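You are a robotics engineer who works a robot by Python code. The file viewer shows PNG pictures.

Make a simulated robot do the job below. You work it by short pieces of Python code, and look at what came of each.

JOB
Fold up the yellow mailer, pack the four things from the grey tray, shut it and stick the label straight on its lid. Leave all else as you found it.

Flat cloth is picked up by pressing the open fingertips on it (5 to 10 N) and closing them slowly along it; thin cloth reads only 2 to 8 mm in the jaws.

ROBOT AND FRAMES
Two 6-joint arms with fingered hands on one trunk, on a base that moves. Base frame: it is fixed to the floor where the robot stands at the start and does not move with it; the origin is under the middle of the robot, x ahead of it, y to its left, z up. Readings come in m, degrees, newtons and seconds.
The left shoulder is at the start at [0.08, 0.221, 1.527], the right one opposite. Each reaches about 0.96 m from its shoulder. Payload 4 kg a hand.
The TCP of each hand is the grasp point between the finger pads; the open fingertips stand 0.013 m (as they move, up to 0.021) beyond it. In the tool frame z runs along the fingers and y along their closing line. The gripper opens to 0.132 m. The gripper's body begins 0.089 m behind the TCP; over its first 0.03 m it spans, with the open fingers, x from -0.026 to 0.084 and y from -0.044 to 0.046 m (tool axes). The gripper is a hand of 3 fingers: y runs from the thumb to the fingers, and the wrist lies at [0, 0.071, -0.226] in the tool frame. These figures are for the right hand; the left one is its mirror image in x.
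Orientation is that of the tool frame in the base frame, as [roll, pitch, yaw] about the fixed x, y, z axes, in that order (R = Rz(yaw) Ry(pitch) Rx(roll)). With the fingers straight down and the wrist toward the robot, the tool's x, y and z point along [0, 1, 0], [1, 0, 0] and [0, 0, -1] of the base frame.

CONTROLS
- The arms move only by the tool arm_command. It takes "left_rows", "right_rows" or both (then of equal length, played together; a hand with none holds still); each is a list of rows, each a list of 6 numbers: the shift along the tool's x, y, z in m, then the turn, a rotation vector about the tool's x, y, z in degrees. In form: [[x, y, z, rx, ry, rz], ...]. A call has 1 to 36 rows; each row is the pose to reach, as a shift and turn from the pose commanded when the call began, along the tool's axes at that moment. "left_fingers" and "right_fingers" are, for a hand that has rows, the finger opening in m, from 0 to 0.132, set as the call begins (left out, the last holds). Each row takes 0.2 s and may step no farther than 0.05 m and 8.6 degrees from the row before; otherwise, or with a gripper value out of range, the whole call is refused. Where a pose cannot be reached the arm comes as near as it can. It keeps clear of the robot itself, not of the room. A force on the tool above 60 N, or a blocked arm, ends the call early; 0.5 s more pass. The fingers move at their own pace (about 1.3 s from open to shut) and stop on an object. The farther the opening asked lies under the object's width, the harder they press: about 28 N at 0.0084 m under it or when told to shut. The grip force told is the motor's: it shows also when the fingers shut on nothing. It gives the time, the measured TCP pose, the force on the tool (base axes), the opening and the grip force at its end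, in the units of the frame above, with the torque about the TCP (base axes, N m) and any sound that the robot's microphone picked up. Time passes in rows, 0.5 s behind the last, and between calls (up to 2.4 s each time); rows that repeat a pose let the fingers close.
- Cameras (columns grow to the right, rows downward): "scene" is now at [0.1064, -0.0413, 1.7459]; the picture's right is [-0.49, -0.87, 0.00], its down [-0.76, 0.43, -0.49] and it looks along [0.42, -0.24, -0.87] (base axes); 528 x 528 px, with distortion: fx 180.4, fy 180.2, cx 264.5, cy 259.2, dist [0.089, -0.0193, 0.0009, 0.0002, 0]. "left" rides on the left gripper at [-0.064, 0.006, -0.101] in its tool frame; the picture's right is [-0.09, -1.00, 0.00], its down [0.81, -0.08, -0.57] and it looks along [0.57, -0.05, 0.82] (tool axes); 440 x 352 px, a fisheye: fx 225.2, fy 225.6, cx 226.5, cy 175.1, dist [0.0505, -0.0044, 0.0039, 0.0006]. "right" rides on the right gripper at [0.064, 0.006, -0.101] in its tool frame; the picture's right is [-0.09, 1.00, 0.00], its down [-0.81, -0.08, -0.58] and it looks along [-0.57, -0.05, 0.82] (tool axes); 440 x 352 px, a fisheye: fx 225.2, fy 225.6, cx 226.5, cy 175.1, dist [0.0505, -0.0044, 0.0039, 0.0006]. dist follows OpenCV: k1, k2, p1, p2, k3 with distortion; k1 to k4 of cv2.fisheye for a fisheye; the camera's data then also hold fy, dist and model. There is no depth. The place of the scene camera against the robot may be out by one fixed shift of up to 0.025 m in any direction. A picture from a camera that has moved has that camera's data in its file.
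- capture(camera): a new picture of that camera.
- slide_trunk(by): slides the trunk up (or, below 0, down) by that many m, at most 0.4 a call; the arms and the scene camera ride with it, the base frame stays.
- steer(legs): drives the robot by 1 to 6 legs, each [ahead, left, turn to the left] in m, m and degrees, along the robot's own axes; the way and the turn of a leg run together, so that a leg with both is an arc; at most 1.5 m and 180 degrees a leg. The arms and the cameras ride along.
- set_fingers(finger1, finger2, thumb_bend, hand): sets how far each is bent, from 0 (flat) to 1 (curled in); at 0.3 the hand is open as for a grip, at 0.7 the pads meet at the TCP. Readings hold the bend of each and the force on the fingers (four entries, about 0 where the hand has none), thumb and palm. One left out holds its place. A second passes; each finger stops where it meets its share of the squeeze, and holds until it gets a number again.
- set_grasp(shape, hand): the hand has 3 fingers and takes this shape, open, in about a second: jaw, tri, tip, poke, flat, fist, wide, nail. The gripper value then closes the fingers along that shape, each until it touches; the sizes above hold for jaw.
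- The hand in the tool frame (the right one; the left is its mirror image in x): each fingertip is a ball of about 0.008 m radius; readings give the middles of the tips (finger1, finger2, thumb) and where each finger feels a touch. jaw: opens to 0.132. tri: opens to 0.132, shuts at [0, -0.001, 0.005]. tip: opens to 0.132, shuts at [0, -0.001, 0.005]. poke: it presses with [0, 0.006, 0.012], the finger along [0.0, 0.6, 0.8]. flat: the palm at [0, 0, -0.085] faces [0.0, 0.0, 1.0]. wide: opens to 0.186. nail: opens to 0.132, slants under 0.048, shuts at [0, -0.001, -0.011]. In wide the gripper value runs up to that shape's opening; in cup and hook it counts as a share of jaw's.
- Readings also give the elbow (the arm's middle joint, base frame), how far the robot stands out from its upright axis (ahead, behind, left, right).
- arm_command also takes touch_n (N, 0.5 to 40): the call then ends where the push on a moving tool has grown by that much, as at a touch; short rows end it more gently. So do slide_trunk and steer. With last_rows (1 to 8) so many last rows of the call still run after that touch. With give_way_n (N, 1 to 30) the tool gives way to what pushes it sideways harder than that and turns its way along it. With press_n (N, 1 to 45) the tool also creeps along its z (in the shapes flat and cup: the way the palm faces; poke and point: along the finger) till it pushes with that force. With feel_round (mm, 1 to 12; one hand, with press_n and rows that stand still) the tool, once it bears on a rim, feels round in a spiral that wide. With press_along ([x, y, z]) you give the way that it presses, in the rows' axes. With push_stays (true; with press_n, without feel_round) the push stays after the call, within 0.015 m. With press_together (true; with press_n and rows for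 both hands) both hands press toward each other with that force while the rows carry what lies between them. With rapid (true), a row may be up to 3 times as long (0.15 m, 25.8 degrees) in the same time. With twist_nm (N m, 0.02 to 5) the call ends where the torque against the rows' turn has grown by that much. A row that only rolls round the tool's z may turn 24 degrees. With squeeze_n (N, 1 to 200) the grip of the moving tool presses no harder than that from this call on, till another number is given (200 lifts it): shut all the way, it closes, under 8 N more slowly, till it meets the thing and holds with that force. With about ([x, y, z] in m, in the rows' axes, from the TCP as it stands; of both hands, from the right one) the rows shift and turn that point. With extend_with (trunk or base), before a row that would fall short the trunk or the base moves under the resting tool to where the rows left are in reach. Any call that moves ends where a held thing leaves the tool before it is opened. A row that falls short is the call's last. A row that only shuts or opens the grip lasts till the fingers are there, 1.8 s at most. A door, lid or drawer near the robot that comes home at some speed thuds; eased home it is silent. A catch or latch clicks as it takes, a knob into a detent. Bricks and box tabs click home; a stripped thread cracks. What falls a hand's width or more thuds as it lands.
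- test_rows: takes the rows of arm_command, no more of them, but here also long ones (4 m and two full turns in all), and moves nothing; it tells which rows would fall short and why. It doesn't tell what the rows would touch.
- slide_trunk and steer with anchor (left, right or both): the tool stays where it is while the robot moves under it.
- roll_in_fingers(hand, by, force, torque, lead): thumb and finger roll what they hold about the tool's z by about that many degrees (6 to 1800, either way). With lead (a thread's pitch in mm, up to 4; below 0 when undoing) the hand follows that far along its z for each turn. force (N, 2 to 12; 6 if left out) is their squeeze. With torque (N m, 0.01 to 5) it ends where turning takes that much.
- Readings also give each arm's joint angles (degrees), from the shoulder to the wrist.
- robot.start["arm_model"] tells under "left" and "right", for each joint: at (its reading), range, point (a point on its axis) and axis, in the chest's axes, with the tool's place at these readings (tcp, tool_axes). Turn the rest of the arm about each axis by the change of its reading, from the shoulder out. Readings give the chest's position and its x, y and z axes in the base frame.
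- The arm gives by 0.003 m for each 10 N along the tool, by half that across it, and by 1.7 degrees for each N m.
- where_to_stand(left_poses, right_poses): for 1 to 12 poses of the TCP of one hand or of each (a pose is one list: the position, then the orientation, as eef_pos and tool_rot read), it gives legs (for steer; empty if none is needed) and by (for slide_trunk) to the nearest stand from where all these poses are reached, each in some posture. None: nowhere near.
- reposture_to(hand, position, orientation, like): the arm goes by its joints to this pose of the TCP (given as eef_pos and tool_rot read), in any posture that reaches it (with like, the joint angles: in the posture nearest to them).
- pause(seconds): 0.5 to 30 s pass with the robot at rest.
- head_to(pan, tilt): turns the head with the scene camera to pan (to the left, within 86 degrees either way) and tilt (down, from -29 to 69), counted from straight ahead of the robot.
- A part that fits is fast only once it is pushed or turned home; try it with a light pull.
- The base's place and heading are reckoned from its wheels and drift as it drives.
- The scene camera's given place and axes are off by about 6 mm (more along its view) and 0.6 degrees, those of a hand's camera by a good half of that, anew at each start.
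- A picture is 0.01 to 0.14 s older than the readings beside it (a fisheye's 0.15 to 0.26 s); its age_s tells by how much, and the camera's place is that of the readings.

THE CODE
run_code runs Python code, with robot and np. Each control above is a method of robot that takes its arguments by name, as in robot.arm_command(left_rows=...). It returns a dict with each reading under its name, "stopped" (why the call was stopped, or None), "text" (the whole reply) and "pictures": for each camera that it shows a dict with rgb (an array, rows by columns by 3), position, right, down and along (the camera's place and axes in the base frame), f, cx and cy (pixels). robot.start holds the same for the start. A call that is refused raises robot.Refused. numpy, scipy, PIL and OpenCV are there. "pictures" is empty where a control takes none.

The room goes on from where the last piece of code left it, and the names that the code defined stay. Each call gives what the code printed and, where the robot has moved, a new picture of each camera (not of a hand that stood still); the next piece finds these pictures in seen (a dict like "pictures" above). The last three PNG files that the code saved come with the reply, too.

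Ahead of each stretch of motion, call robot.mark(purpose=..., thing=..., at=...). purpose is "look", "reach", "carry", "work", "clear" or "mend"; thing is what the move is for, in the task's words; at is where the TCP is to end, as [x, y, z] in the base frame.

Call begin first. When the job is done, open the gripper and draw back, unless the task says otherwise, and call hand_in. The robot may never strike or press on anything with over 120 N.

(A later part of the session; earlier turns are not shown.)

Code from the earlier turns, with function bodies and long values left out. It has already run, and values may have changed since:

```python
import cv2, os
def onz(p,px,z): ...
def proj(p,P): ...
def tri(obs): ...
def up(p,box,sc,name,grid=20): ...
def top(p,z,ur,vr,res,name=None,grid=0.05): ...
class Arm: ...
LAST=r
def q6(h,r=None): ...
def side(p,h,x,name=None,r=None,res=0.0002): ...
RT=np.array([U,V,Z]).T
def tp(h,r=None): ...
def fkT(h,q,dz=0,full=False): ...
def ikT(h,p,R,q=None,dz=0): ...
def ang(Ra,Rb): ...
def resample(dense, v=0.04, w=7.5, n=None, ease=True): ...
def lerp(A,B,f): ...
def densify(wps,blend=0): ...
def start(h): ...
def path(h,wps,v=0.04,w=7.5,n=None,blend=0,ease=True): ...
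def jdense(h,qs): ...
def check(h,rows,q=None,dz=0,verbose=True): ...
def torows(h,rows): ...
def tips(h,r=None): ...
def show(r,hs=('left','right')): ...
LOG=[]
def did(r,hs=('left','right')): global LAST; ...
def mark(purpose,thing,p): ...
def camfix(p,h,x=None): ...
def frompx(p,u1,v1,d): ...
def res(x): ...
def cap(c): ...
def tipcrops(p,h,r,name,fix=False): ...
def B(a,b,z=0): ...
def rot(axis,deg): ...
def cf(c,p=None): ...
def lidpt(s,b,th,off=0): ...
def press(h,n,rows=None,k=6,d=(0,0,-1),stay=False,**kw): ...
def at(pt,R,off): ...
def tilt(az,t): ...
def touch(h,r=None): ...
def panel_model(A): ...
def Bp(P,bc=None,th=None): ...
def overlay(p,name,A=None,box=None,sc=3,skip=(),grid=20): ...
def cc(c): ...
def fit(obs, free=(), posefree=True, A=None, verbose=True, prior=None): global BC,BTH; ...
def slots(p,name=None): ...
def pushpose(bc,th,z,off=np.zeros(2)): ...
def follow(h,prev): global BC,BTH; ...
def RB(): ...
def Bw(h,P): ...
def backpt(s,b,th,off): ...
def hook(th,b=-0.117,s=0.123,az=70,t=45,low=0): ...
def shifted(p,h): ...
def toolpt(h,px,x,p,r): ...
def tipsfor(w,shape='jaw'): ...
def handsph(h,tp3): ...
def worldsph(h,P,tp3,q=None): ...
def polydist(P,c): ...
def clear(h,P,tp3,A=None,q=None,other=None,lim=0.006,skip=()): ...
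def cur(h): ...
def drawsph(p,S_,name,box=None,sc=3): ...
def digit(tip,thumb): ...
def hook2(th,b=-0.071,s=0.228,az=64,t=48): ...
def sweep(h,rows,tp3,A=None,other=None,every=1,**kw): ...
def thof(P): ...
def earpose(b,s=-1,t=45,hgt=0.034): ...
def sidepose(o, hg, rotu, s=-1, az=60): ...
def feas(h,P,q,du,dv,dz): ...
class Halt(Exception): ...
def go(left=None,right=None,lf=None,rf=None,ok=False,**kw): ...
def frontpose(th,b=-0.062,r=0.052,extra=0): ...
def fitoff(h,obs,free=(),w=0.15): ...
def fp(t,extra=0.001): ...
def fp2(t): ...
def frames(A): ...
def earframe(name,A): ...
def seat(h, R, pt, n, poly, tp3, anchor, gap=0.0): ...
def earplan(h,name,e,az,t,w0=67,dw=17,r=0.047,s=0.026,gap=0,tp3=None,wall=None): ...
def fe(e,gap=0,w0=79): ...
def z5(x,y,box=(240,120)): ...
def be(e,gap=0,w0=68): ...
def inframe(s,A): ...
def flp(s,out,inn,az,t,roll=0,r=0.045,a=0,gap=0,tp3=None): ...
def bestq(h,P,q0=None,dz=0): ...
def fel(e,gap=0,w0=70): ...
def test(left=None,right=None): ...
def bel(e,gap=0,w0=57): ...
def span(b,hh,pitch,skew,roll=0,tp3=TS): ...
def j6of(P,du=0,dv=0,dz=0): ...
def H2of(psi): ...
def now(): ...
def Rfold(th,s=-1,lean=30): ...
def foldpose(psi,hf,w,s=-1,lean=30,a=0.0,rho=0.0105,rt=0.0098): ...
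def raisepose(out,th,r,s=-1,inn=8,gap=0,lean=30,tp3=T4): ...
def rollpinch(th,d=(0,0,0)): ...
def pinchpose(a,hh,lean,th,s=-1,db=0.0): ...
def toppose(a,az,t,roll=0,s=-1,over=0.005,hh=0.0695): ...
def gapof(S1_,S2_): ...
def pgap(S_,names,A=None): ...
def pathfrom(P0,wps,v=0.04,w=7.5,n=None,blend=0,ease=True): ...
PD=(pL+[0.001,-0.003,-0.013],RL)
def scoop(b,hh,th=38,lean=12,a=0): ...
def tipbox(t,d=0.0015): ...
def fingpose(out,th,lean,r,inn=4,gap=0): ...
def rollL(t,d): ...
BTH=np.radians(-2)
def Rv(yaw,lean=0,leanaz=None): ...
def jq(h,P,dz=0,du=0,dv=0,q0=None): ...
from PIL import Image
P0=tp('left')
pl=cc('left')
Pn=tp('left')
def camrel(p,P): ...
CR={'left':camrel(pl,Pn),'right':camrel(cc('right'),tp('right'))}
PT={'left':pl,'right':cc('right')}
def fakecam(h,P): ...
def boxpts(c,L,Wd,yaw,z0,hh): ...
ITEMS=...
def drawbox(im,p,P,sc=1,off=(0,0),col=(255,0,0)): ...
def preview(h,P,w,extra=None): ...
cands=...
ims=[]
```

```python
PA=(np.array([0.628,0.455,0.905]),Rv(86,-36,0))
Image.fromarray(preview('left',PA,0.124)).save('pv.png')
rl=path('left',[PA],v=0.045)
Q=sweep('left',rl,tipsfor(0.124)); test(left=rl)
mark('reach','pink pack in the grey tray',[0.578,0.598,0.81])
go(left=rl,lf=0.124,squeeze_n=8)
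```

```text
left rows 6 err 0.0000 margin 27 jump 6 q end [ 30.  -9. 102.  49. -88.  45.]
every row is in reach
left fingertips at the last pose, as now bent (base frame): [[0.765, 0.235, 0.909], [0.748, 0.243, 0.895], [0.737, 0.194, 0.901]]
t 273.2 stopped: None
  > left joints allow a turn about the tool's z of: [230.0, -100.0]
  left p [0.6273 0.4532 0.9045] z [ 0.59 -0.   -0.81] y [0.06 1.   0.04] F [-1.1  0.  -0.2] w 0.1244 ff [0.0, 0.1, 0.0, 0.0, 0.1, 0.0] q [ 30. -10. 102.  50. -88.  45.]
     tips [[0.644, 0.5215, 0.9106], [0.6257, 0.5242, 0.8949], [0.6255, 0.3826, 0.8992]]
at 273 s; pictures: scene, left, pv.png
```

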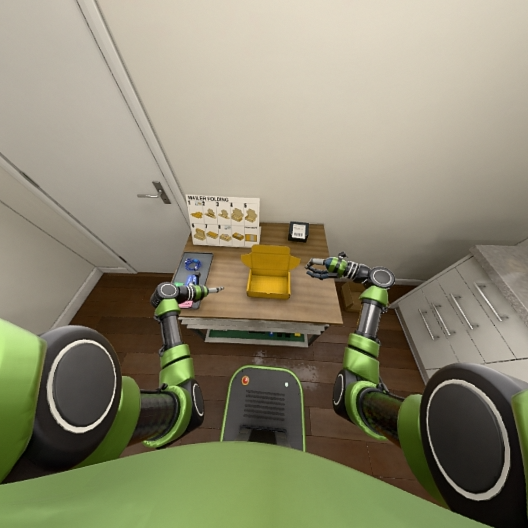

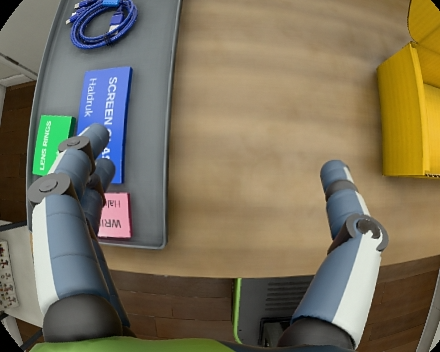

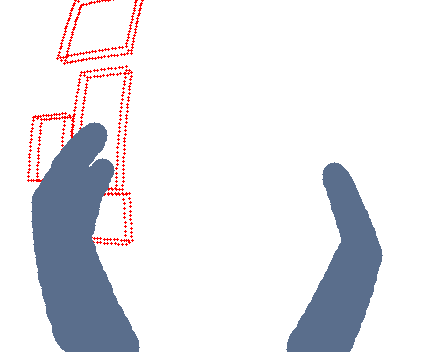

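```python
pA=cc('left')
def avgcap(c,n=4):
    ps_=[cc(c) for _ in range(n)]; p=dict(ps_[0]); p['rgb']=np.mean([q['rgb'].astype(float) for q in ps_],0).round().astype(np.uint8); return p
pA=avgcap('left')
up(pA,(20,0,190,130),7,'a1.png',grid=10); up(pA,(20,130,190,260),7,'a2.png',grid=10)
top(pA,0.81,(0.53,0.90),(0.48,0.72),0.0004,'a3.png',grid=0.02)
print(RT.T@pA['position'])
```

```text
[0.6222 0.451  1.024 ]
at 273 s; pictures: a1.png, a2.png, a3.png
```

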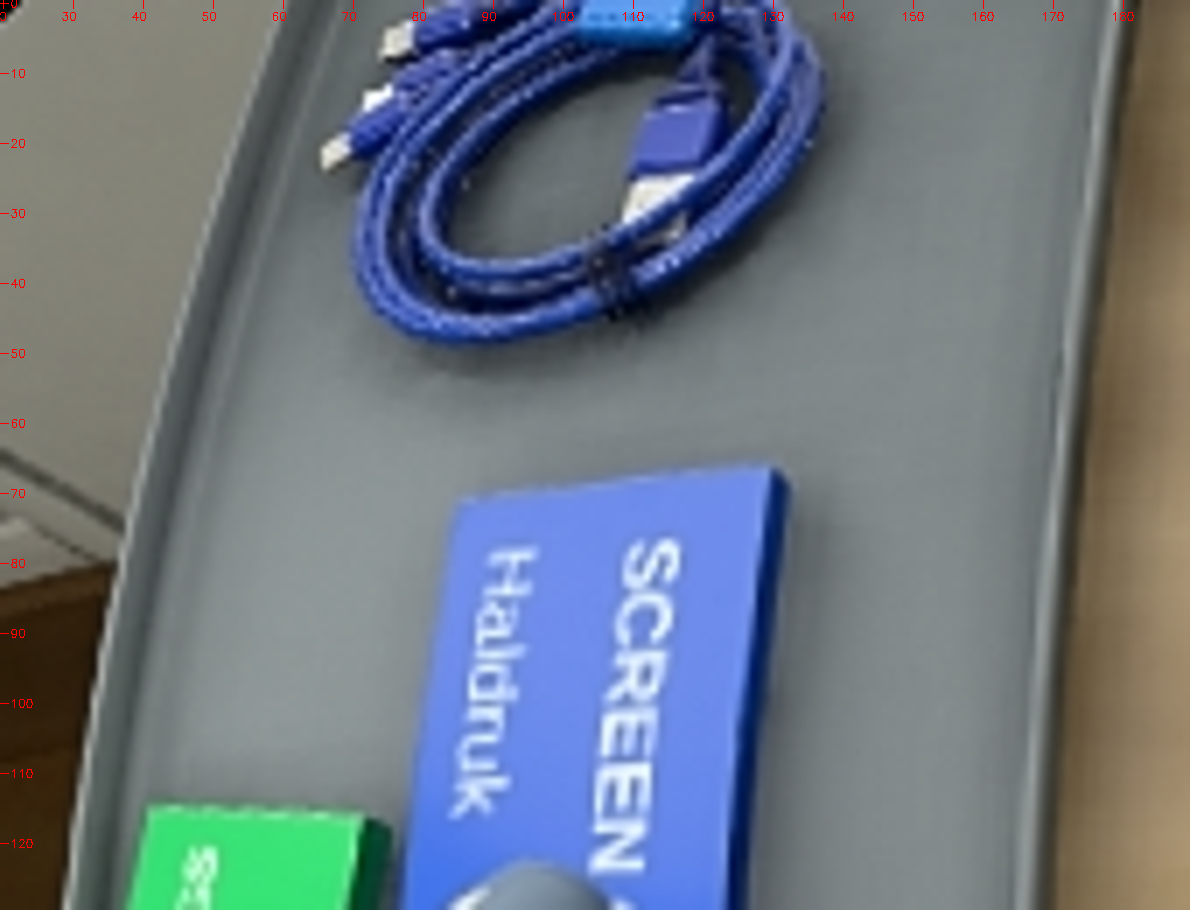

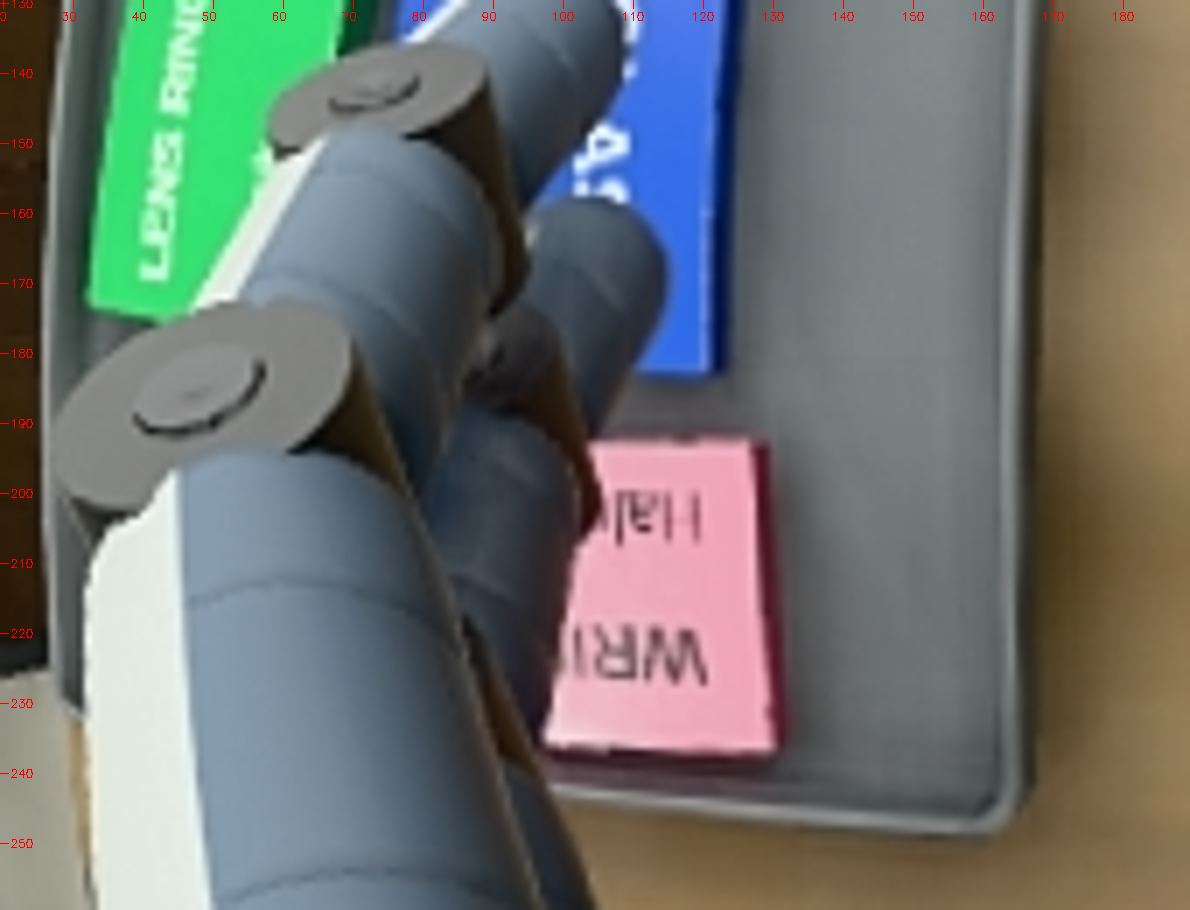

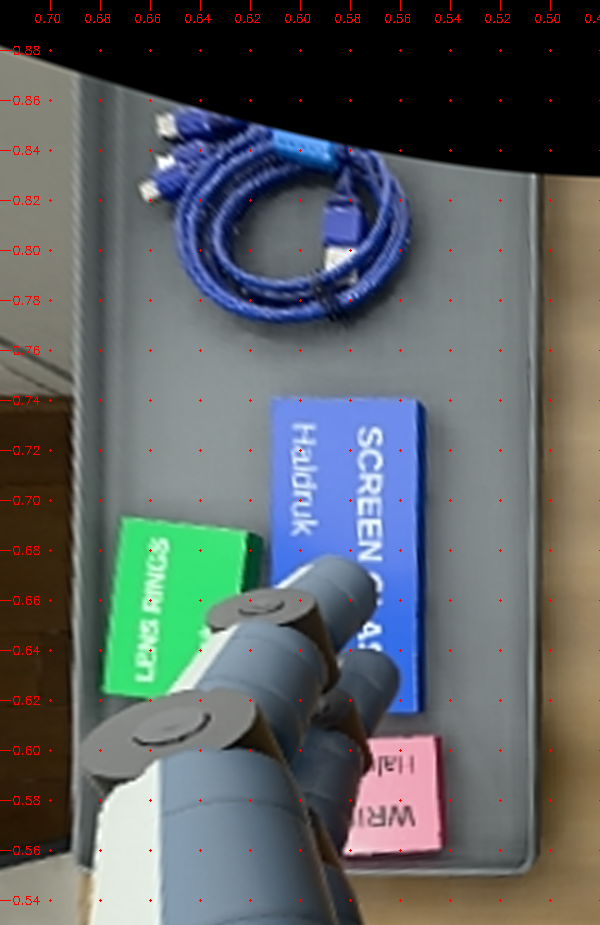

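```python
def height(p,topx,botx,z0=0.8025):
    b=onz(p,[botx],z0)[0]; hs=np.arange(0,0.04,0.0002)
    e=[np.linalg.norm(proj(p,b+[0,0,h])[0]-topx) for h in hs]; i=int(np.argmin(e)); return (RT.T@b).round(4),hs[i].round(4),round(e[i],2)
print('blue',height(pA,(129.3,66.2),(132.3,68.7)),height(pA,(120.4,183),(123,183)))
print('green',height(pA,(71.2,115.9),(75.3,117.2)))
print('pink',height(pA,(127.0,192.3),(129.2,192.5)),height(pA,(130.3,237),(132.2,235)))
for nm,px,z in [('blue',[(129.3,66.2),(84.6,70.6),(120.4,183)],0.8095),('green',[(71.2,115.9),(40.6,114.4),(32,173)],0.812),('pink',[(127,192.3),(130.3,237),(97.5,236)],0.8085)]:
    print(nm,(onz(pA,px,z)@RT).round(4).tolist())
```

```text
blue (array([0.7409, 0.5535, 0.8025]), np.float64(0.0074), np.float64(0.74)) (array([0.6149, 0.5543, 0.8025]), np.float64(0.0064), np.float64(0.14))
green (array([0.6881, 0.6212, 0.8025]), np.float64(0.0078), np.float64(0.38))
pink (array([0.6053, 0.5471, 0.8025]), np.float64(0.0054), np.float64(0.54)) (array([0.5607, 0.5446, 0.8025]), np.float64(0.0062), np.float64(0.67))
blue [[0.7406, 0.5543, 0.8095], [0.742, 0.6125, 0.8095], [0.6151, 0.554, 0.8095]]
green [[0.6872, 0.6201, 0.812], [0.6931, 0.6696, 0.812], [0.6233, 0.6768, 0.812]]
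pink [[0.6059, 0.5469, 0.8085], [0.5601, 0.5443, 0.8085], [0.5577, 0.5835, 0.8085]]
at 273 s; pictures: none, as the robot has not moved
```

```python
PH=(np.array([0.585,0.5965,0.848]),Rv(93.4,-2,0))
rl=path('left',[PH],v=0.04)
Q=sweep('left',rl,tipsfor(0.124)); print(Q.round()); test(left=rl)
print(np.array(LAST['left_fingertips']))
```

```text
left rows 6 err 0.0000 margin 7 jump 8 q end [  41.   13.   73.   34. -108.   58.]
[[  31.   -8.  100.   48.  -91.   47.]
 [  34.   -4.   97.   45.  -96.   50.]
 [  37.    0.   92.   42. -101.   53.]
 [  39.    5.   86.   39. -105.   55.]
 [  40.   10.   78.   36. -107.   57.]
 [  41.   13.   73.   34. -108.   58.]]
every row is in reach
left fingertips at the last pose, as now bent (base frame): [[0.783, 0.431, 0.844], [0.76, 0.437, 0.842], [0.733, 0.299, 0.845]]
[[-0.012   0.0694  0.0045]
 [ 0.0122  0.0703  0.0065]
 [-0.0006 -0.0707  0.0035]]
at 273 s; pictures: scene
```

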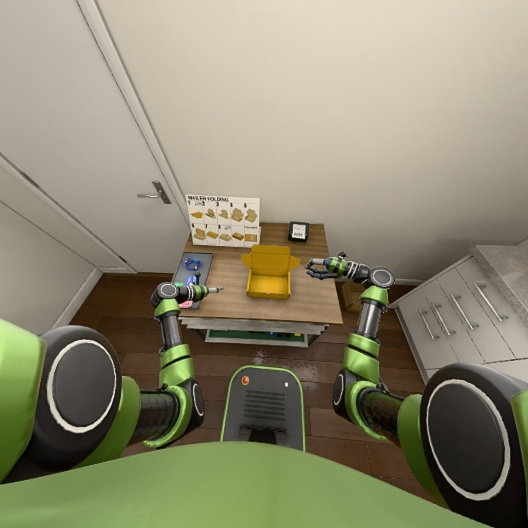

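```python
go(left=rl)
print(np.array(LAST['left_fingertips']))
```

```text
t 275.2 stopped: None
  > left joints allow a turn about the tool's z of: [10.0, -110.0]
  left p [0.5834 0.5982 0.8503] z [ 0.03  0.   -1.  ] y [-0.06  1.   -0.  ] F [-0.7  1.1  0. ] w 0.1244 ff [0.0, 0.0, 0.0, 0.0, 0.0, 0.0] q [  42.   13.   74.   34. -108.   58.]
     tips [[0.591, 0.6682, 0.8461], [0.5669, 0.6675, 0.8433], [0.5887, 0.5277, 0.8469]]
[[-0.012   0.0694  0.0045]
 [ 0.0122  0.0703  0.0065]
 [-0.0006 -0.0707  0.0035]]
at 275 s; pictures: scene, left
```

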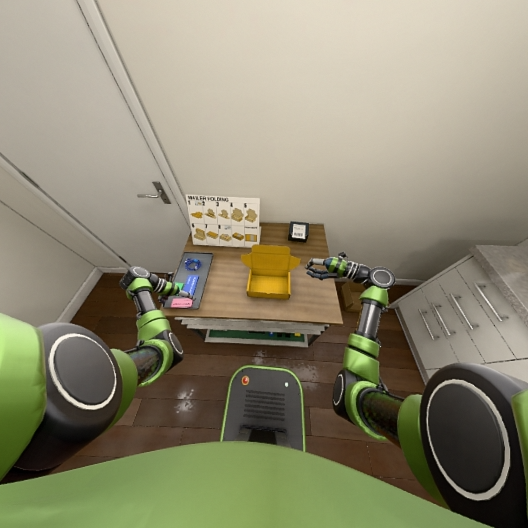

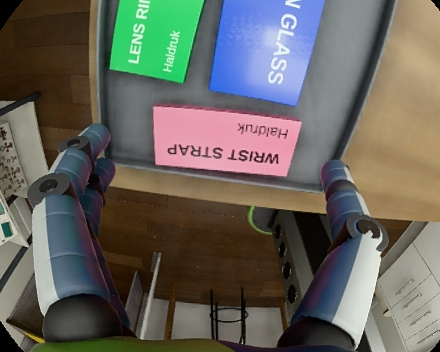

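```python
pB=avgcap('left')
up(pB,(90,0,350,220),4.5,'b1.png',grid=10)
im=top(pB,0.8085,(0.53,0.72),(0.49,0.71),0.00022,None,grid=0.01)
for t in tips('left'):
    cv2.circle(im,(int((0.71-t[1])/0.00022),int((0.72-t[0])/0.00022)),int(0.008/0.00022),(255,255,0),1)
Image.fromarray(im).save('b2.png')
```

```text
at 275 s; pictures: b1.png, b2.png
```

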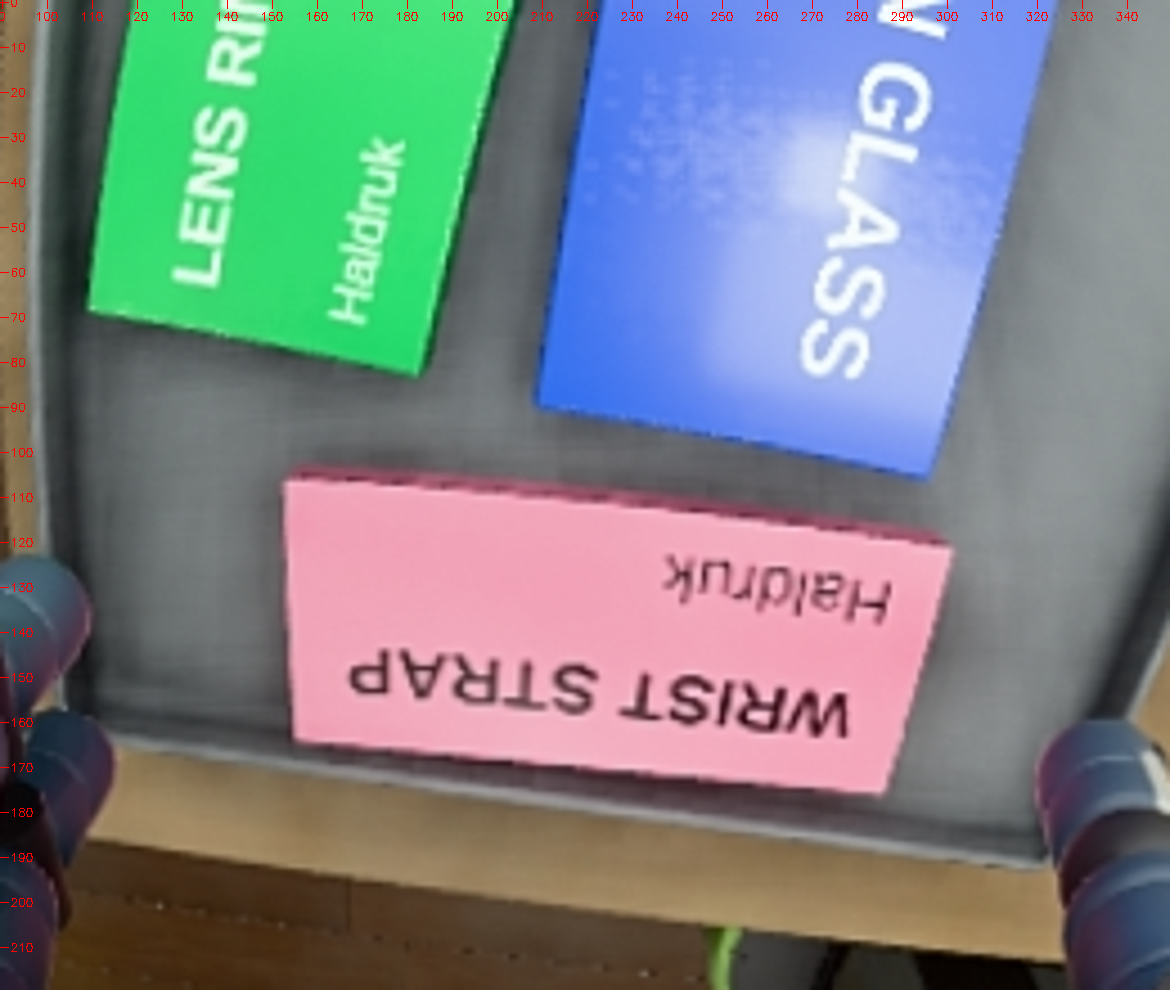

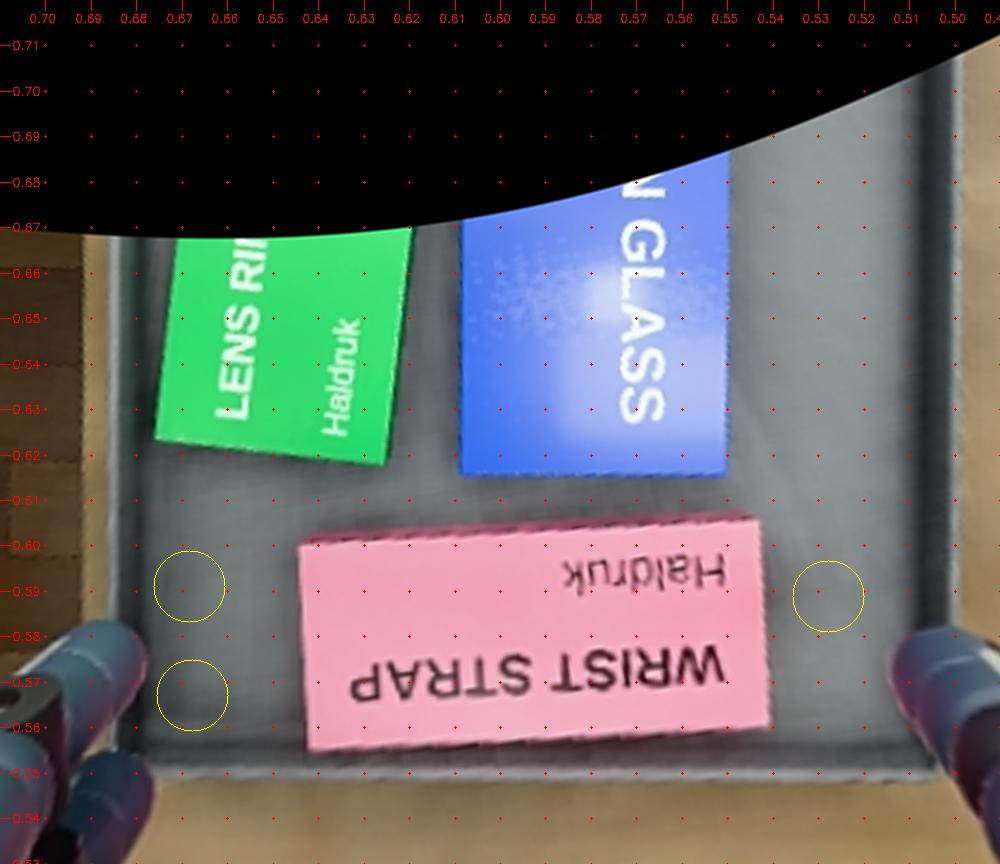

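```python
for nm,a,b in [('pinkFR',(127.0,192.3),(301,121.3)),('pinkNR',(130.3,237),(286.3,176.2)),('blueNR',(120.4,183),(296,106)),('greenNL',(32,173),(109.2,68.5))]:
    X,e=tri([(pA,a),(pB,b)]); print(nm,(RT.T@X).round(4),np.round(e,4))
for z in (0.8085,0.812,0.815):
    print(z,(onz(pB,[(301,121.3),(286.3,176.2),(154.8,164),(152.4,106.6)],z)@RT)[:,:2].round(4).tolist())
for n_ in (0.0096,0.0313,0.1244): pass
print([ (r.get('left_gripper_width'),r.get('left_shape'),r.get('left_fingertips')) for r in LOG if r.get('left_gripper_width',0)>0.06][::8])
```

```text
pinkFR [0.6065 0.5451 0.8124] [0.0004 0.0004]
pinkNR [0.5619 0.5422 0.8125] [0.0007 0.0007]
blueNR [0.6159 0.552  0.8132] [0.0007 0.0007]
greenNL [0.6239 0.6728 0.8154] [0.0007 0.0007]
0.8085 [[0.6058, 0.5434], [0.5602, 0.5404], [0.555, 0.6423], [0.5997, 0.6446]]
0.812 [[0.6068, 0.5448], [0.5623, 0.5419], [0.5572, 0.6414], [0.6009, 0.6436]]
0.815 [[0.6076, 0.5461], [0.5641, 0.5432], [0.5592, 0.6406], [0.6019, 0.6428]]
[(0.132, 'jaw', [[-0.012, 0.0743, 0.0055], [0.0118, 0.0738, 0.005], [-0.0006, -0.075, 0.004]]), (0.0925, 'jaw', [[-0.0122, 0.054, 0.0063], [0.0123, 0.0542, 0.0054], [0.0004, -0.0541, 0.0031]]), (0.1199, 'wide', [[-0.0112, 0.0687, 0.0051], [0.0121, 0.0668, 0.0051], [-0.0003, -0.0691, 0.0044]]), (0.1188, 'wide', [[-0.0114, 0.0665, 0.0045], [0.012, 0.0682, 0.0054], [-0.0002, -0.0693, 0.0047]]), (0.0819, 'wide', [[-0.0115, 0.0511, 0.0056], [0.0123, 0.051, 0.0054], [0.0003, -0.0491, 0.004]]), (0.1681, 'wide', [[-0.0116, 0.0837, -0.0016], [0.0114, 0.0955, -0.0081], [-0.0001, -0.0928, -0.008]]), (0.1413, 'wide', [[-0.0123, 0.079, 0.0023], [0.0128, 0.0799, 0.0018], [-0.0003, -0.08, 0.0012]])]
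at 275 s; pictures: none, as the robot has not moved
```

```python
Rg=Rv(93.4)@rot([1,0,0],-0.4)
print((Rg@tipsfor(0.1).T)[2])
PG=(np.array([0.5848,0.5932,0.8125]),Rg)
P1=(np.array([0.5848,0.5932,0.832]),Rg)
rl=path('left',[P1,PG],v=0.008,ease=False)
mark('reach','pink pack',[0.585,0.593,0.817])
r=go(left=rl,lf=0.115,touch_n=2.0,ok=True)
print(touch('left'))
```

```text
[-0.0046 -0.0046 -0.0044]
t 277.5 stopped: stopped in row 5 (left hand): the force on the tool changed by as much as was asked; the commanded pose now lies on the row's line, as far along as the tool got
  > left joints allow a turn about the tool's z of: [40.0, -110.0]
  > stopped in row 5 (left hand): the force on the tool changed by as much as was asked; the commanded pose now lies on the row's line, as far along as the tool got
  left p [0.5866 0.5945 0.817 ] z [ 0.    0.01 -1.  ] y [-0.06  1.    0.01] F [-0.2 -0.4  1.4] w 0.1159 ff [0.1, 0.2, 0.1, 0.1, 0.7, 0.0] q [  40.   14.   66.   33. -104.   56.]
     tips [[0.5947, 0.6608, 0.8114], [0.5712, 0.6602, 0.8112], [0.5902, 0.5272, 0.8122]]
[None, None, ([0.5905, 0.5279, 0.8044], [0.0, -0.0668, 0.0123])]
at 277 s; pictures: scene, left
```

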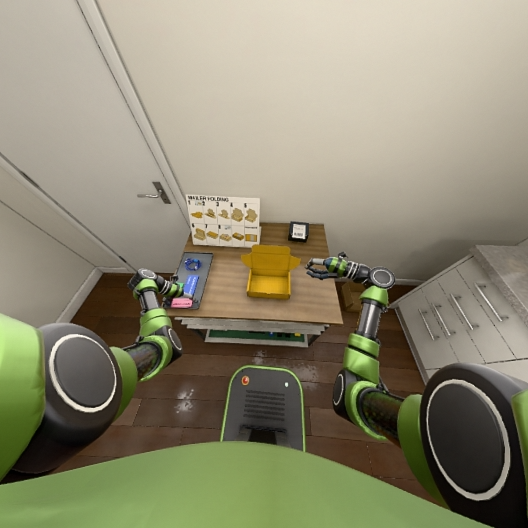

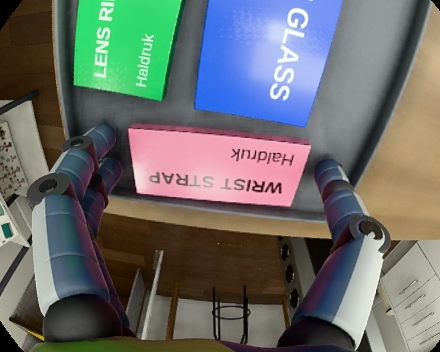

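```python
r=press('left',2.5,k=5,lf=0.08,squeeze_n=6)
print(touch('left'),r['left_finger_force'])
```

```text
t 278.8 stopped: None
  > left joints allow a turn about the tool's z of: [40.0, -110.0]
  left p [0.5862 0.5945 0.818 ] z [ 0.    0.01 -1.  ] y [-0.06  1.    0.01] F [-0.3 -0.9  2.7] w 0.0972 ff [3.3, 3.3, 0.0, 0.0, 6.4, 0.0] q [  40.   14.   66.   33. -104.   56.]
     tips [[0.5948, 0.6523, 0.8125], [0.571, 0.6512, 0.8124], [0.5904, 0.5385, 0.8136]]
[([0.594, 0.6497, 0.8108], [-0.0109, 0.0546, 0.0076]), ([0.5711, 0.649, 0.8087], [0.012, 0.0552, 0.0096]), ([0.5882, 0.5427, 0.8104], [0.001, -0.0519, 0.0072])] 5.9
at 279 s; pictures: scene, left
```

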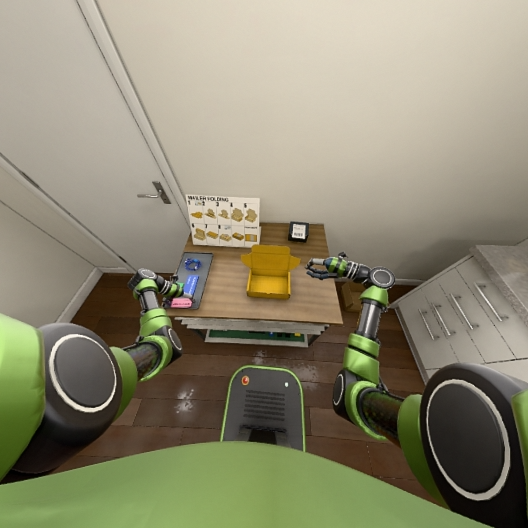

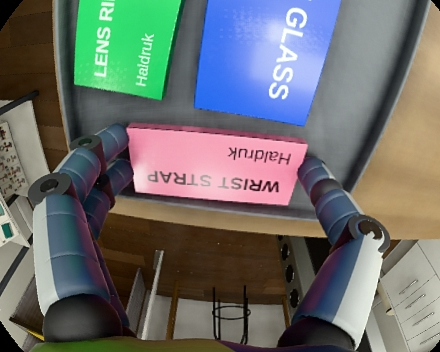

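```python
p,R=start('left')
mark('carry','pink pack',B(-0.012,0,0.014))
r=go(left=[(p+[0,0,z],R) for z in (0.005,0.014,0.026)],ok=True)
print(touch('left'),r['left_finger_force'])
```

```text
t 280.0 stopped: None
  > left joints allow a turn about the tool's z of: [20.0, -110.0]
  left p [0.5859 0.5946 0.8431] z [ 0.    0.01 -1.  ] y [-0.06  1.    0.01] F [ 0.1 -0.2 -1.1] w 0.0955 ff [3.2, 2.7, 0.0, 0.1, 5.9, 0.0] q [  40.   13.   72.   33. -108.   59.]
     tips [[0.5949, 0.6521, 0.8382], [0.5708, 0.6515, 0.8384], [0.59, 0.5386, 0.8387]]
[([0.594, 0.6461, 0.8379], [-0.0111, 0.0509, 0.0056]), ([0.5714, 0.6446, 0.8379], [0.0116, 0.0507, 0.0055]), ([0.5891, 0.5456, 0.8371], [-0.0004, -0.0491, 0.0057])] 6.1
at 280 s; pictures: scene, left
```

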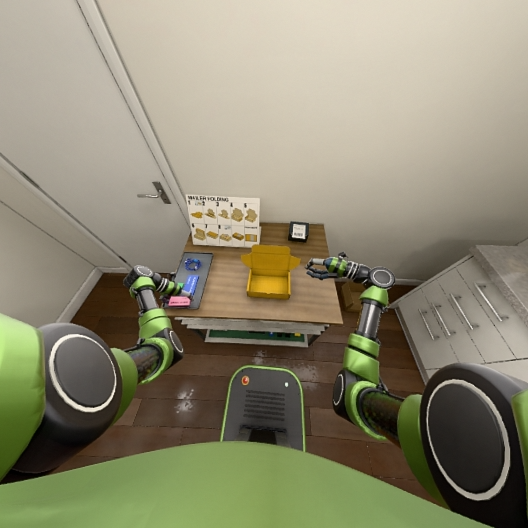

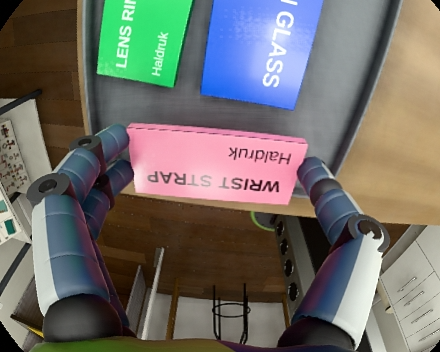

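```python
YB=90+np.degrees(BTH)
def Rbox(lean): return Rv(YB,-lean,YB-90)
for a in (-0.016,-0.012,-0.008,-0.004,0):
    for ln in (0,4,8):
        print(a,ln,clear('left',(B(a,0,0.015),Rbox(ln)),tipsfor(0.11),lim=0.02,skip=('base','table')),jq('left',(B(a,0,0.015),Rbox(ln))))
wps=[(np.array([0.60,0.53,0.875]),Rv(92,-7,0)),(B(-0.022,0.17,0.112),Rbox(12)),(B(-0.014,0.01,0.112),Rbox(10)),(B(-0.010,0,0.085),Rbox(7)),(B(-0.009,0,0.030),Rbox(4))]
rl=path('left',wps,v=0.035,blend=25)
Q=sweep('left',rl,tipsfor(0.0955),lim=0.012,skip=('base',),other=cur('right')); test(left=rl)
for p,R in rl: print(p.round(3),end=' ')
```

```text
-0.016 0 {'cam-lid': 4} [-16.  19.  60.  41. -71.  95.]
-0.016 4 {'cam-lid': 12} [-17.  16.  64.  40. -69.  94.]
-0.016 8 {} [-17.  13.  68.  40. -66.  92.]
-0.012 0 {'cam-lid': 0} [-16.  19.  59.  41. -71.  95.]
-0.012 4 {'cam-lid': 8} [-17.  16.  63.  40. -69.  93.]
-0.012 8 {'cam-lid': 16} [-17.  14.  67.  40. -66.  92.]
-0.008 0 {'cam-lid': -4} [-16.  20.  58.  41. -71.  94.]
-0.008 4 {'cam-lid': 4} [-17.  17.  62.  40. -69.  93.]
-0.008 8 {'cam-lid': 12} [-17.  14.  66.  40. -66.  92.]
-0.004 0 {'cam-lid': -8} [-16.  21.  57.  41. -71.  94.]
-0.004 4 {'cam-lid': 0} [-16.  18.  61.  40. -68.  93.]
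-0.004 8 {'cam-lid': 8} [-17.  15.  65.  40. -66.  91.]
0 0 {'cam-lid': -12} [-16.  22.  56.  41. -71.  94.]
0 4 {'cam-lid': -4} [-16.  19.  60.  40. -68.  92.]
0 8 {'cam-lid': 4} [-17.  16.  64.  40. -66.  91.]
left rows 17 err 0.0000 margin 7 jump 8 q end [-17.  16.  66.  40. -71.  95.]
    15 {'cam-lid': 10}
    16 {'cam-lid': 6}
every row is in reach
left fingertips at the last pose, as now bent (base frame): [[0.728, -0.037, 0.826], [0.706, -0.028, 0.825], [0.675, -0.137, 0.826]]
[0.589 0.58  0.85 ] [0.596 0.551 0.865] [0.604 0.521 0.876] [0.615 0.49  0.883] [0.626 0.459 0.888] [0.638 0.429 0.894] [0.649 0.398 0.9  ] [0.661 0.367 0.906] [0.672 0.336 0.912] [0.677 0.304 0.914] [0.677 0.27  0.914] [0.677 0.237 0.914] [0.678 0.204 0.914] [0.679 0.171 0.91 ] [0.682 0.157 0.882] [0.683 0.155 0.849] [0.683 0.155 0.832]
at 280 s; pictures: scene
```

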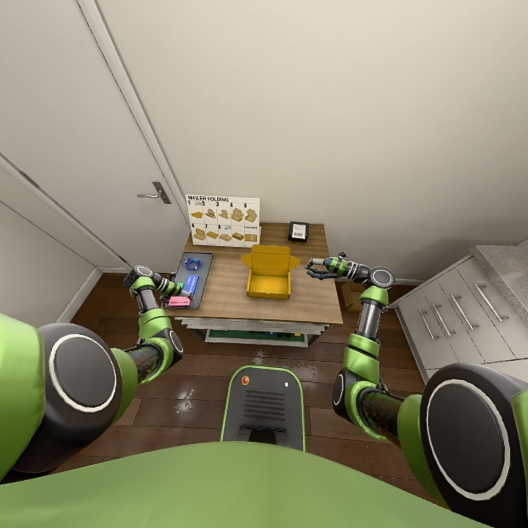

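```python
wps=[(np.array([0.60,0.53,0.875]),Rv(92,-7,0)),(B(-0.022,0.17,0.112),Rbox(12)),(B(-0.016,0.005,0.112),Rbox(10)),(B(-0.013,0,0.085),Rbox(8)),(B(-0.012,0,0.028),Rbox(6))]
rl=path('left',wps,v=0.035,blend=25)
Q=sweep('left',rl,tipsfor(0.0955),lim=0.009,skip=('base',),other=cur('right'))
go(left=rl)
print(touch('left'))
PD=(B(-0.012,0,0.010),Rbox(5))
r=go(left=path('left',[PD],v=0.006,ease=False),touch_n=1.5,ok=True)
print(touch('left'))
```

```text
left rows 17 err 0.0000 margin 7 jump 8 q end [-17.  14.  68.  39. -69.  94.]
t 282.4 stopped: stopped in row 11 (left hand): the held thing left the tool; the commanded pose is now the measured one
  > left joints allow a turn about the tool's z of: [40.0, -80.0]
  > stopped in row 11 (left hand): the held thing left the tool; the commanded pose is now the measured one
  left p [0.6685 0.3427 0.9098] z [ 0.19 -0.   -0.98] y [0.03 1.   0.  ] F [ 0.5 -0.  -0.3] w 0.0738 ff [0.0, 0.0, 0.1, 0.0, 0.0, 0.0] q [  7.   4.  94.  41. -93.  83.]
     tips [[0.6824, 0.3887, 0.908], [0.6585, 0.3887, 0.9021], [0.6682, 0.2982, 0.9051]]
Traceback (most recent call last):
  File "code216", line 5, in <module>
    go(left=rl)
    ~~^^^^^^^^^
  File "code75", line 7, in go
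    if r['stopped'] and not ok: raise Halt(r['stopped'])
                                ^^^^^^^^^^^^^^^^^^^^^^^^
Halt: stopped in row 11 (left hand): the held thing left the tool; the commanded pose is now the measured one
at 283 s; pictures: scene, left
```

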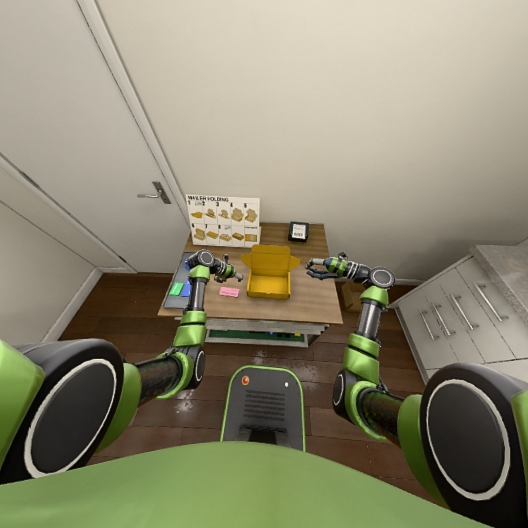

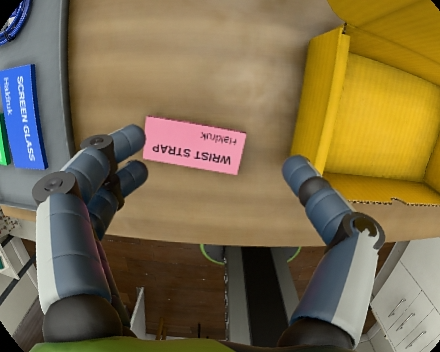

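```python
pC=avgcap('left')
for r in LOG[-5:]: print(r['clock'],list(r['pictures'].keys()),r['left_gripper_width'],r['left_fingertips'],r.get('left_touch'),r['left_bend'],r['left_wrist_force'])
ims=[]
for r in LOG[-4:-1]:
    if 'left' in r['pictures']:
        ims.append(np.array(Image.fromarray(r['pictures']['left']['rgb']).crop((80,110,350,220)).resize((1215,495),Image.BICUBIC)))
if ims: Image.fromarray(np.vstack(ims)).save('c1.png')
up(pC,(130,100,260,190),9,'c2.png',grid=10)
print(RT.T@pC['position'])
```

```text
275.2 [] 0.1244 [[-0.012, 0.0694, 0.0045], [0.0122, 0.0703, 0.0065], [-0.0006, -0.0707, 0.0035]] None [0.33, 0.32, 0.33] [-0.3, 1.3, 0.0]
277.5 [] 0.1159 [[-0.0119, 0.0656, 0.006], [0.0116, 0.0664, 0.0061], [0.0003, -0.0675, 0.0044]] [None, None, [0.0, -0.0668, 0.0123]] [0.35, 0.35, 0.35] [-0.3, -0.3, 1.4]
278.8 [] 0.0972 [[-0.0119, 0.0572, 0.006], [0.0119, 0.0574, 0.0059], [-0.0009, -0.0562, 0.004]] [[-0.0109, 0.0546, 0.0076], [0.012, 0.0552, 0.0096], [0.001, -0.0519, 0.0072]] [0.4, 0.4, 0.42] [-0.6, -0.7, 2.7]
280.0 [] 0.0955 [[-0.0123, 0.0569, 0.0054], [0.0118, 0.0576, 0.005], [-0.0009, -0.0562, 0.004]] [[-0.0111, 0.0509, 0.0056], [0.0116, 0.0507, 0.0055], [-0.0004, -0.0491, 0.0057]] [0.4, 0.4, 0.42] [0.0, -0.2, -1.1]
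282.4 [] 0.0738 [[-0.0121, 0.0463, 0.0044], [0.0125, 0.0457, 0.0055], [0.0001, -0.0445, 0.0046]] None [0.47, 0.47, 0.48] [0.5, -0.2, -0.3]
[0.7142 0.3464 1.0187]
at 283 s; pictures: c2.png
```

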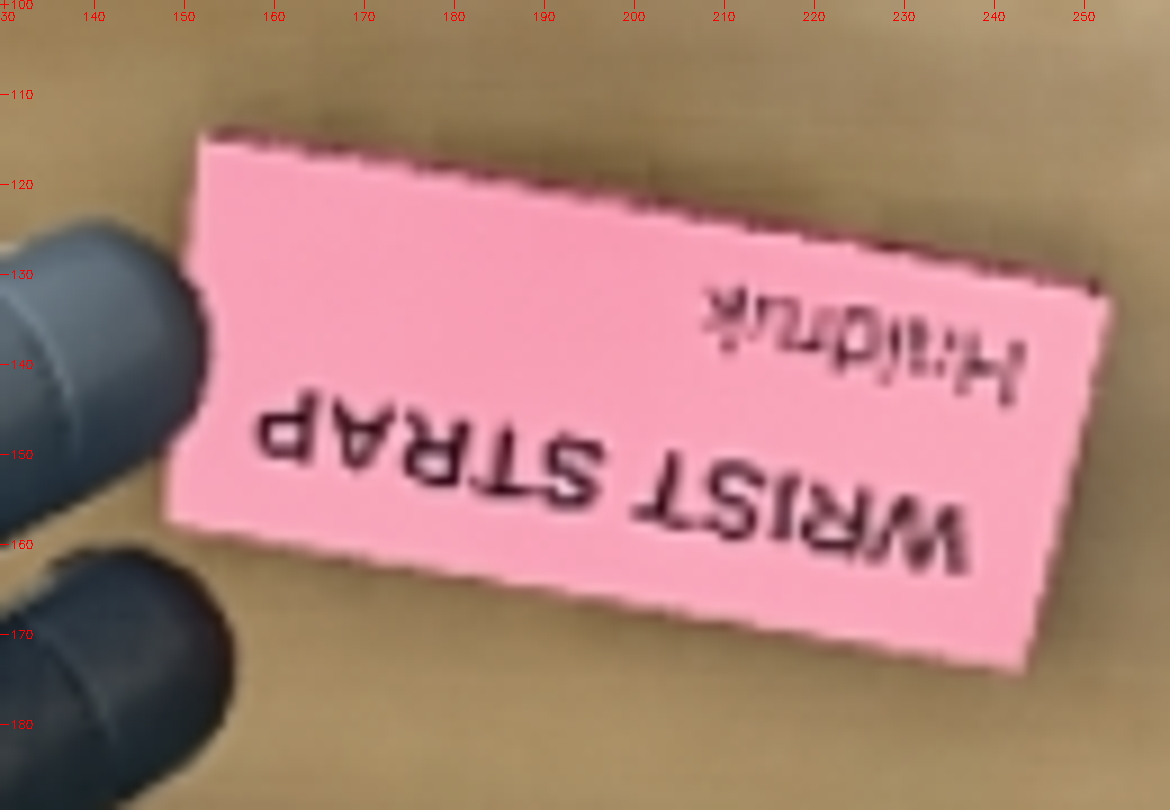

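```python
def rect(p,px,z):
    P=(onz(p,px,z)@RT)[:,:2]; c=P.mean(0)
    e1=(P[0]-P[1]+P[3]-P[2])/2; e2=(P[0]-P[3]+P[1]-P[2])/2
    print('centre',c.round(4),'e1 %.4f @%.1f'%(np.linalg.norm(e1),np.degrees(np.arctan2(e1[1],e1[0]))),'e2 %.4f @%.1f'%(np.linalg.norm(e2),np.degrees(np.arctan2(e2[1],e2[0]))))
    return c
cp=rect(pC,[(151.7,114.5),(253.2,132.5),(243.3,174.2),(147.5,157.3)],0.8065)
print(height(pC,(253.2,132.5),(252,130.5),0.7995))
overlay(pC,'c3.png',box=(240,0,440,230),sc=4)
```

```text
centre [0.6499 0.3657] e1 0.1001 @82.8 e2 0.0447 @-7.4
(array([0.6662, 0.3137, 0.7995]), np.float64(0.0088), np.float64(0.08))
at 283 s; pictures: c3.png
```

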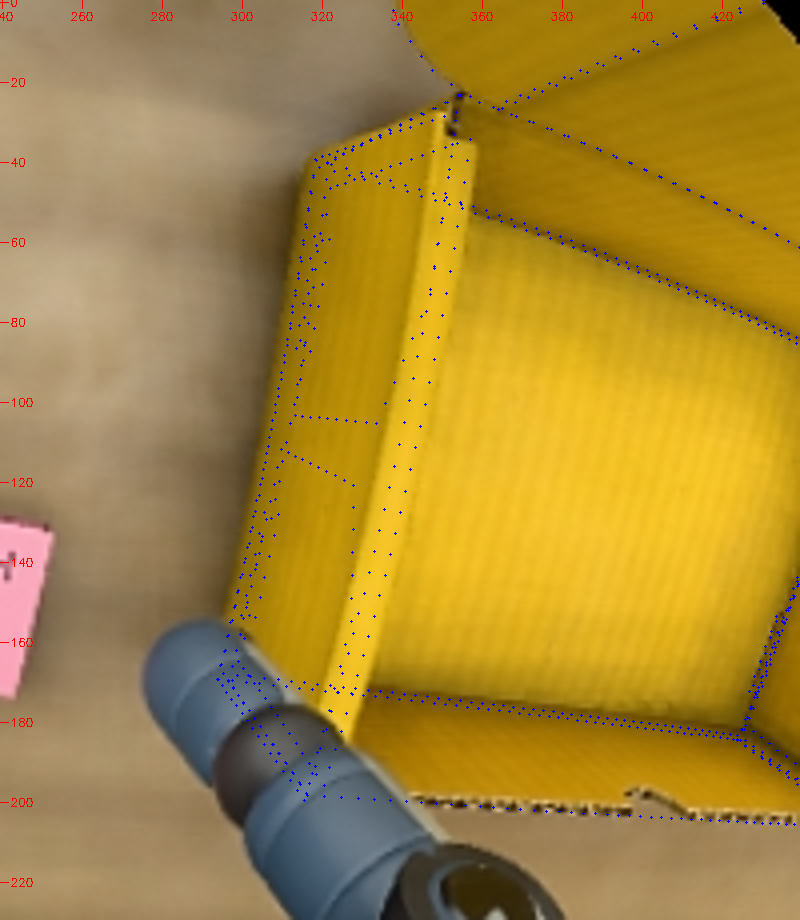

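```python
Rg=Rv(82.7)@rot([1,0,0],-0.2)
mark('mend','pink pack',[0.650,0.366,0.812])
rl=path('left',[(np.array([0.6505,0.365,0.86]),Rg),(np.array([0.6497,0.3655,0.824]),Rg)],v=0.03,blend=8)
sweep('left',rl,tipsfor(0.116),lim=0.008,skip=('table',))
go(left=rl,lf=0.116)
p,R=tp('left')
r=go(left=path('left',[(np.array([0.650,0.366,0.808]),Rg)],v=0.006,ease=False),touch_n=2.0,ok=True)
print(touch('left'))
```

```text
left rows 5 err 0.0000 margin 16 jump 6 q end [ 10.  11.  72.  38. -94.  74.]
t 284.4 stopped: None
  > left joints allow a turn about the tool's z of: [50.0, -90.0]
  left p [0.6488 0.3686 0.8233] z [-0.  0. -1.] y [0.12 0.99 0.  ] F [ 0.6  0.  -0.4] w 0.1164 ff [0.0, 0.0, 0.0, 0.1, 0.0, 0.0] q [ 10.  11.  72.  38. -94.  74.]
     tips [[0.6687, 0.4312, 0.8179], [0.6452, 0.4353, 0.8186], [0.6397, 0.3023, 0.8195]]
t 285.8 stopped: stopped in row 3 (left hand): the force on the tool changed by as much as was asked; the commanded pose now lies on the row's line, as far along as the tool got
  > left joints allow a turn about the tool's z of: [70.0, -90.0]
  > stopped in row 3 (left hand): the force on the tool changed by as much as was asked; the commanded pose now lies on the row's line, as far along as the tool got
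  left p [0.6504 0.3674 0.8127] z [-0.01  0.   -1.  ] y [0.13 0.99 0.  ] F [-0.2  0.3  0.9] w 0.1165 ff [0.1, 0.1, 0.0, 0.0, 0.7, 0.1] q [ 10.  12.  70.  38. -93.  73.]
     tips [[0.6706, 0.4323, 0.8083], [0.6473, 0.4341, 0.808], [0.6408, 0.3012, 0.8089]]
[None, None, ([0.6424, 0.3005, 0.8], [-0.0006, -0.0674, 0.0125])]
at 286 s; pictures: scene, left
```

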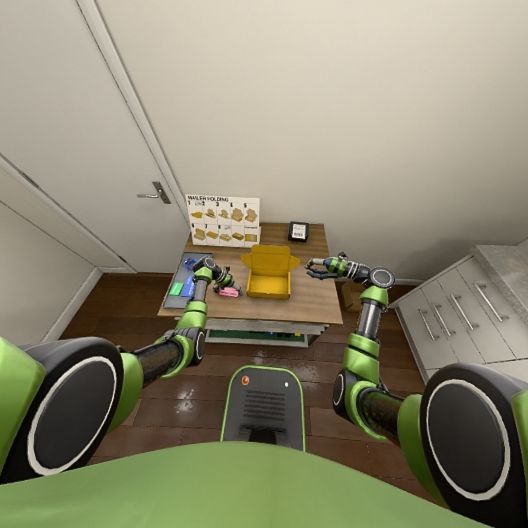

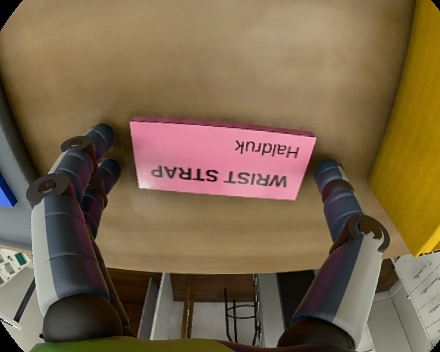

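```python
r=press('left',18,k=9,lf=0.08,squeeze_n=5)
print(r['left_touch'],r['left_fingertips'],r['left_finger_force'])
```

```text
t 288.5 stopped: None
  > left joints allow a turn about the tool's z of: [260.0, -90.0]
  left p [0.6508 0.3671 0.8127] z [-0.    0.01 -1.  ] y [0.13 0.99 0.01] F [-1.8 -0.1 16.7] w 0.0956 ff [5.5, 5.0, 0.0, 0.0, 8.7, 0.0] q [ 10.  12.  69.  38. -92.  73.]
     tips [[0.6702, 0.4215, 0.8077], [0.6459, 0.4251, 0.8073], [0.6435, 0.3104, 0.808]]
[[-0.0121, 0.0603, 0.0126], [0.0107, 0.0603, 0.0132], [-0.0004, -0.0626, 0.0116]] [[-0.0125, 0.0564, 0.0054], [0.0121, 0.0569, 0.0059], [0.0001, -0.0572, 0.0042]] 5.3
at 288 s; pictures: scene, left
```

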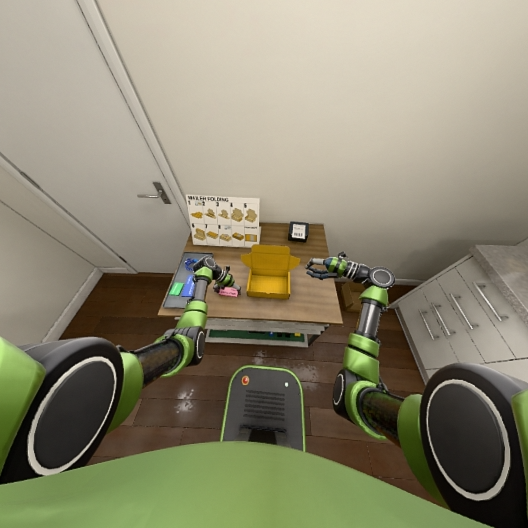

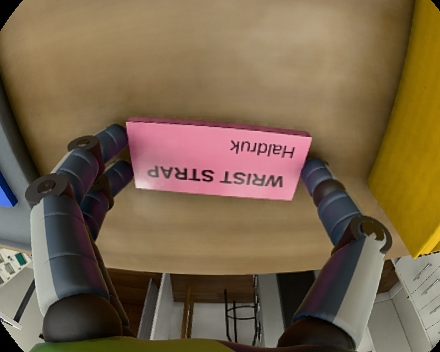

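```python
pP=avgcap('left',2)
p,R=tp('left')
wps=[(p+[0,0,0.03],R),(np.array([0.660,0.345,0.905]),Rv(85,-5,0)),(B(-0.018,0.02,0.105),Rbox(9)),(B(-0.016,0,0.08),Rbox(8)),(B(-0.015,0,0.026),Rbox(5))]
rl=path('left',wps,v=0.04,blend=15)
Q=sweep('left',rl,tipsfor(0.0955),lim=0.009,skip=('base','table'),other=cur('right'))
for p_,R_ in rl: print(p_.round(3),end=' ')
mark('carry','pink pack',B(-0.015,0,0.014))
r=go(left=rl,ok=True)
print(r.get('left_touch'),r['left_fingertips'],r['left_finger_force'])
```

```text
left rows 10 err 0.0000 margin 17 jump 9 q end [-17.  15.  67.  40. -70.  95.]
[0.651 0.367 0.827] [0.654 0.359 0.865] [0.659 0.344 0.9  ] [0.663 0.306 0.905] [0.667 0.268 0.906] [0.67  0.229 0.906] [0.673 0.19  0.906] [0.676 0.16  0.886] [0.677 0.156 0.847] [0.677 0.156 0.828] t 291.1 stopped: None
  > left joints allow a turn about the tool's z of: [290.0, -60.0]
  left p [0.6745 0.1545 0.8291] z [ 0.09 -0.01 -1.  ] y [ 0.04  1.   -0.  ] F [ 0.5 -0.  -0.9] w 0.0952 ff [2.6, 2.6, 0.1, 0.1, 5.3, 0.1] q [-17.  14.  68.  40. -70.  94.]
     tips [[0.6894, 0.2101, 0.8241], [0.6655, 0.2113, 0.8227], [0.6718, 0.0986, 0.8254]]
[[-0.0124, 0.0499, 0.0056], [0.0112, 0.0499, 0.0063], [-0.0001, -0.0497, 0.0047]] [[-0.0122, 0.0562, 0.006], [0.0118, 0.0564, 0.0053], [0.0008, -0.056, 0.0037]] 5.2
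at 291 s; pictures: scene, left
```

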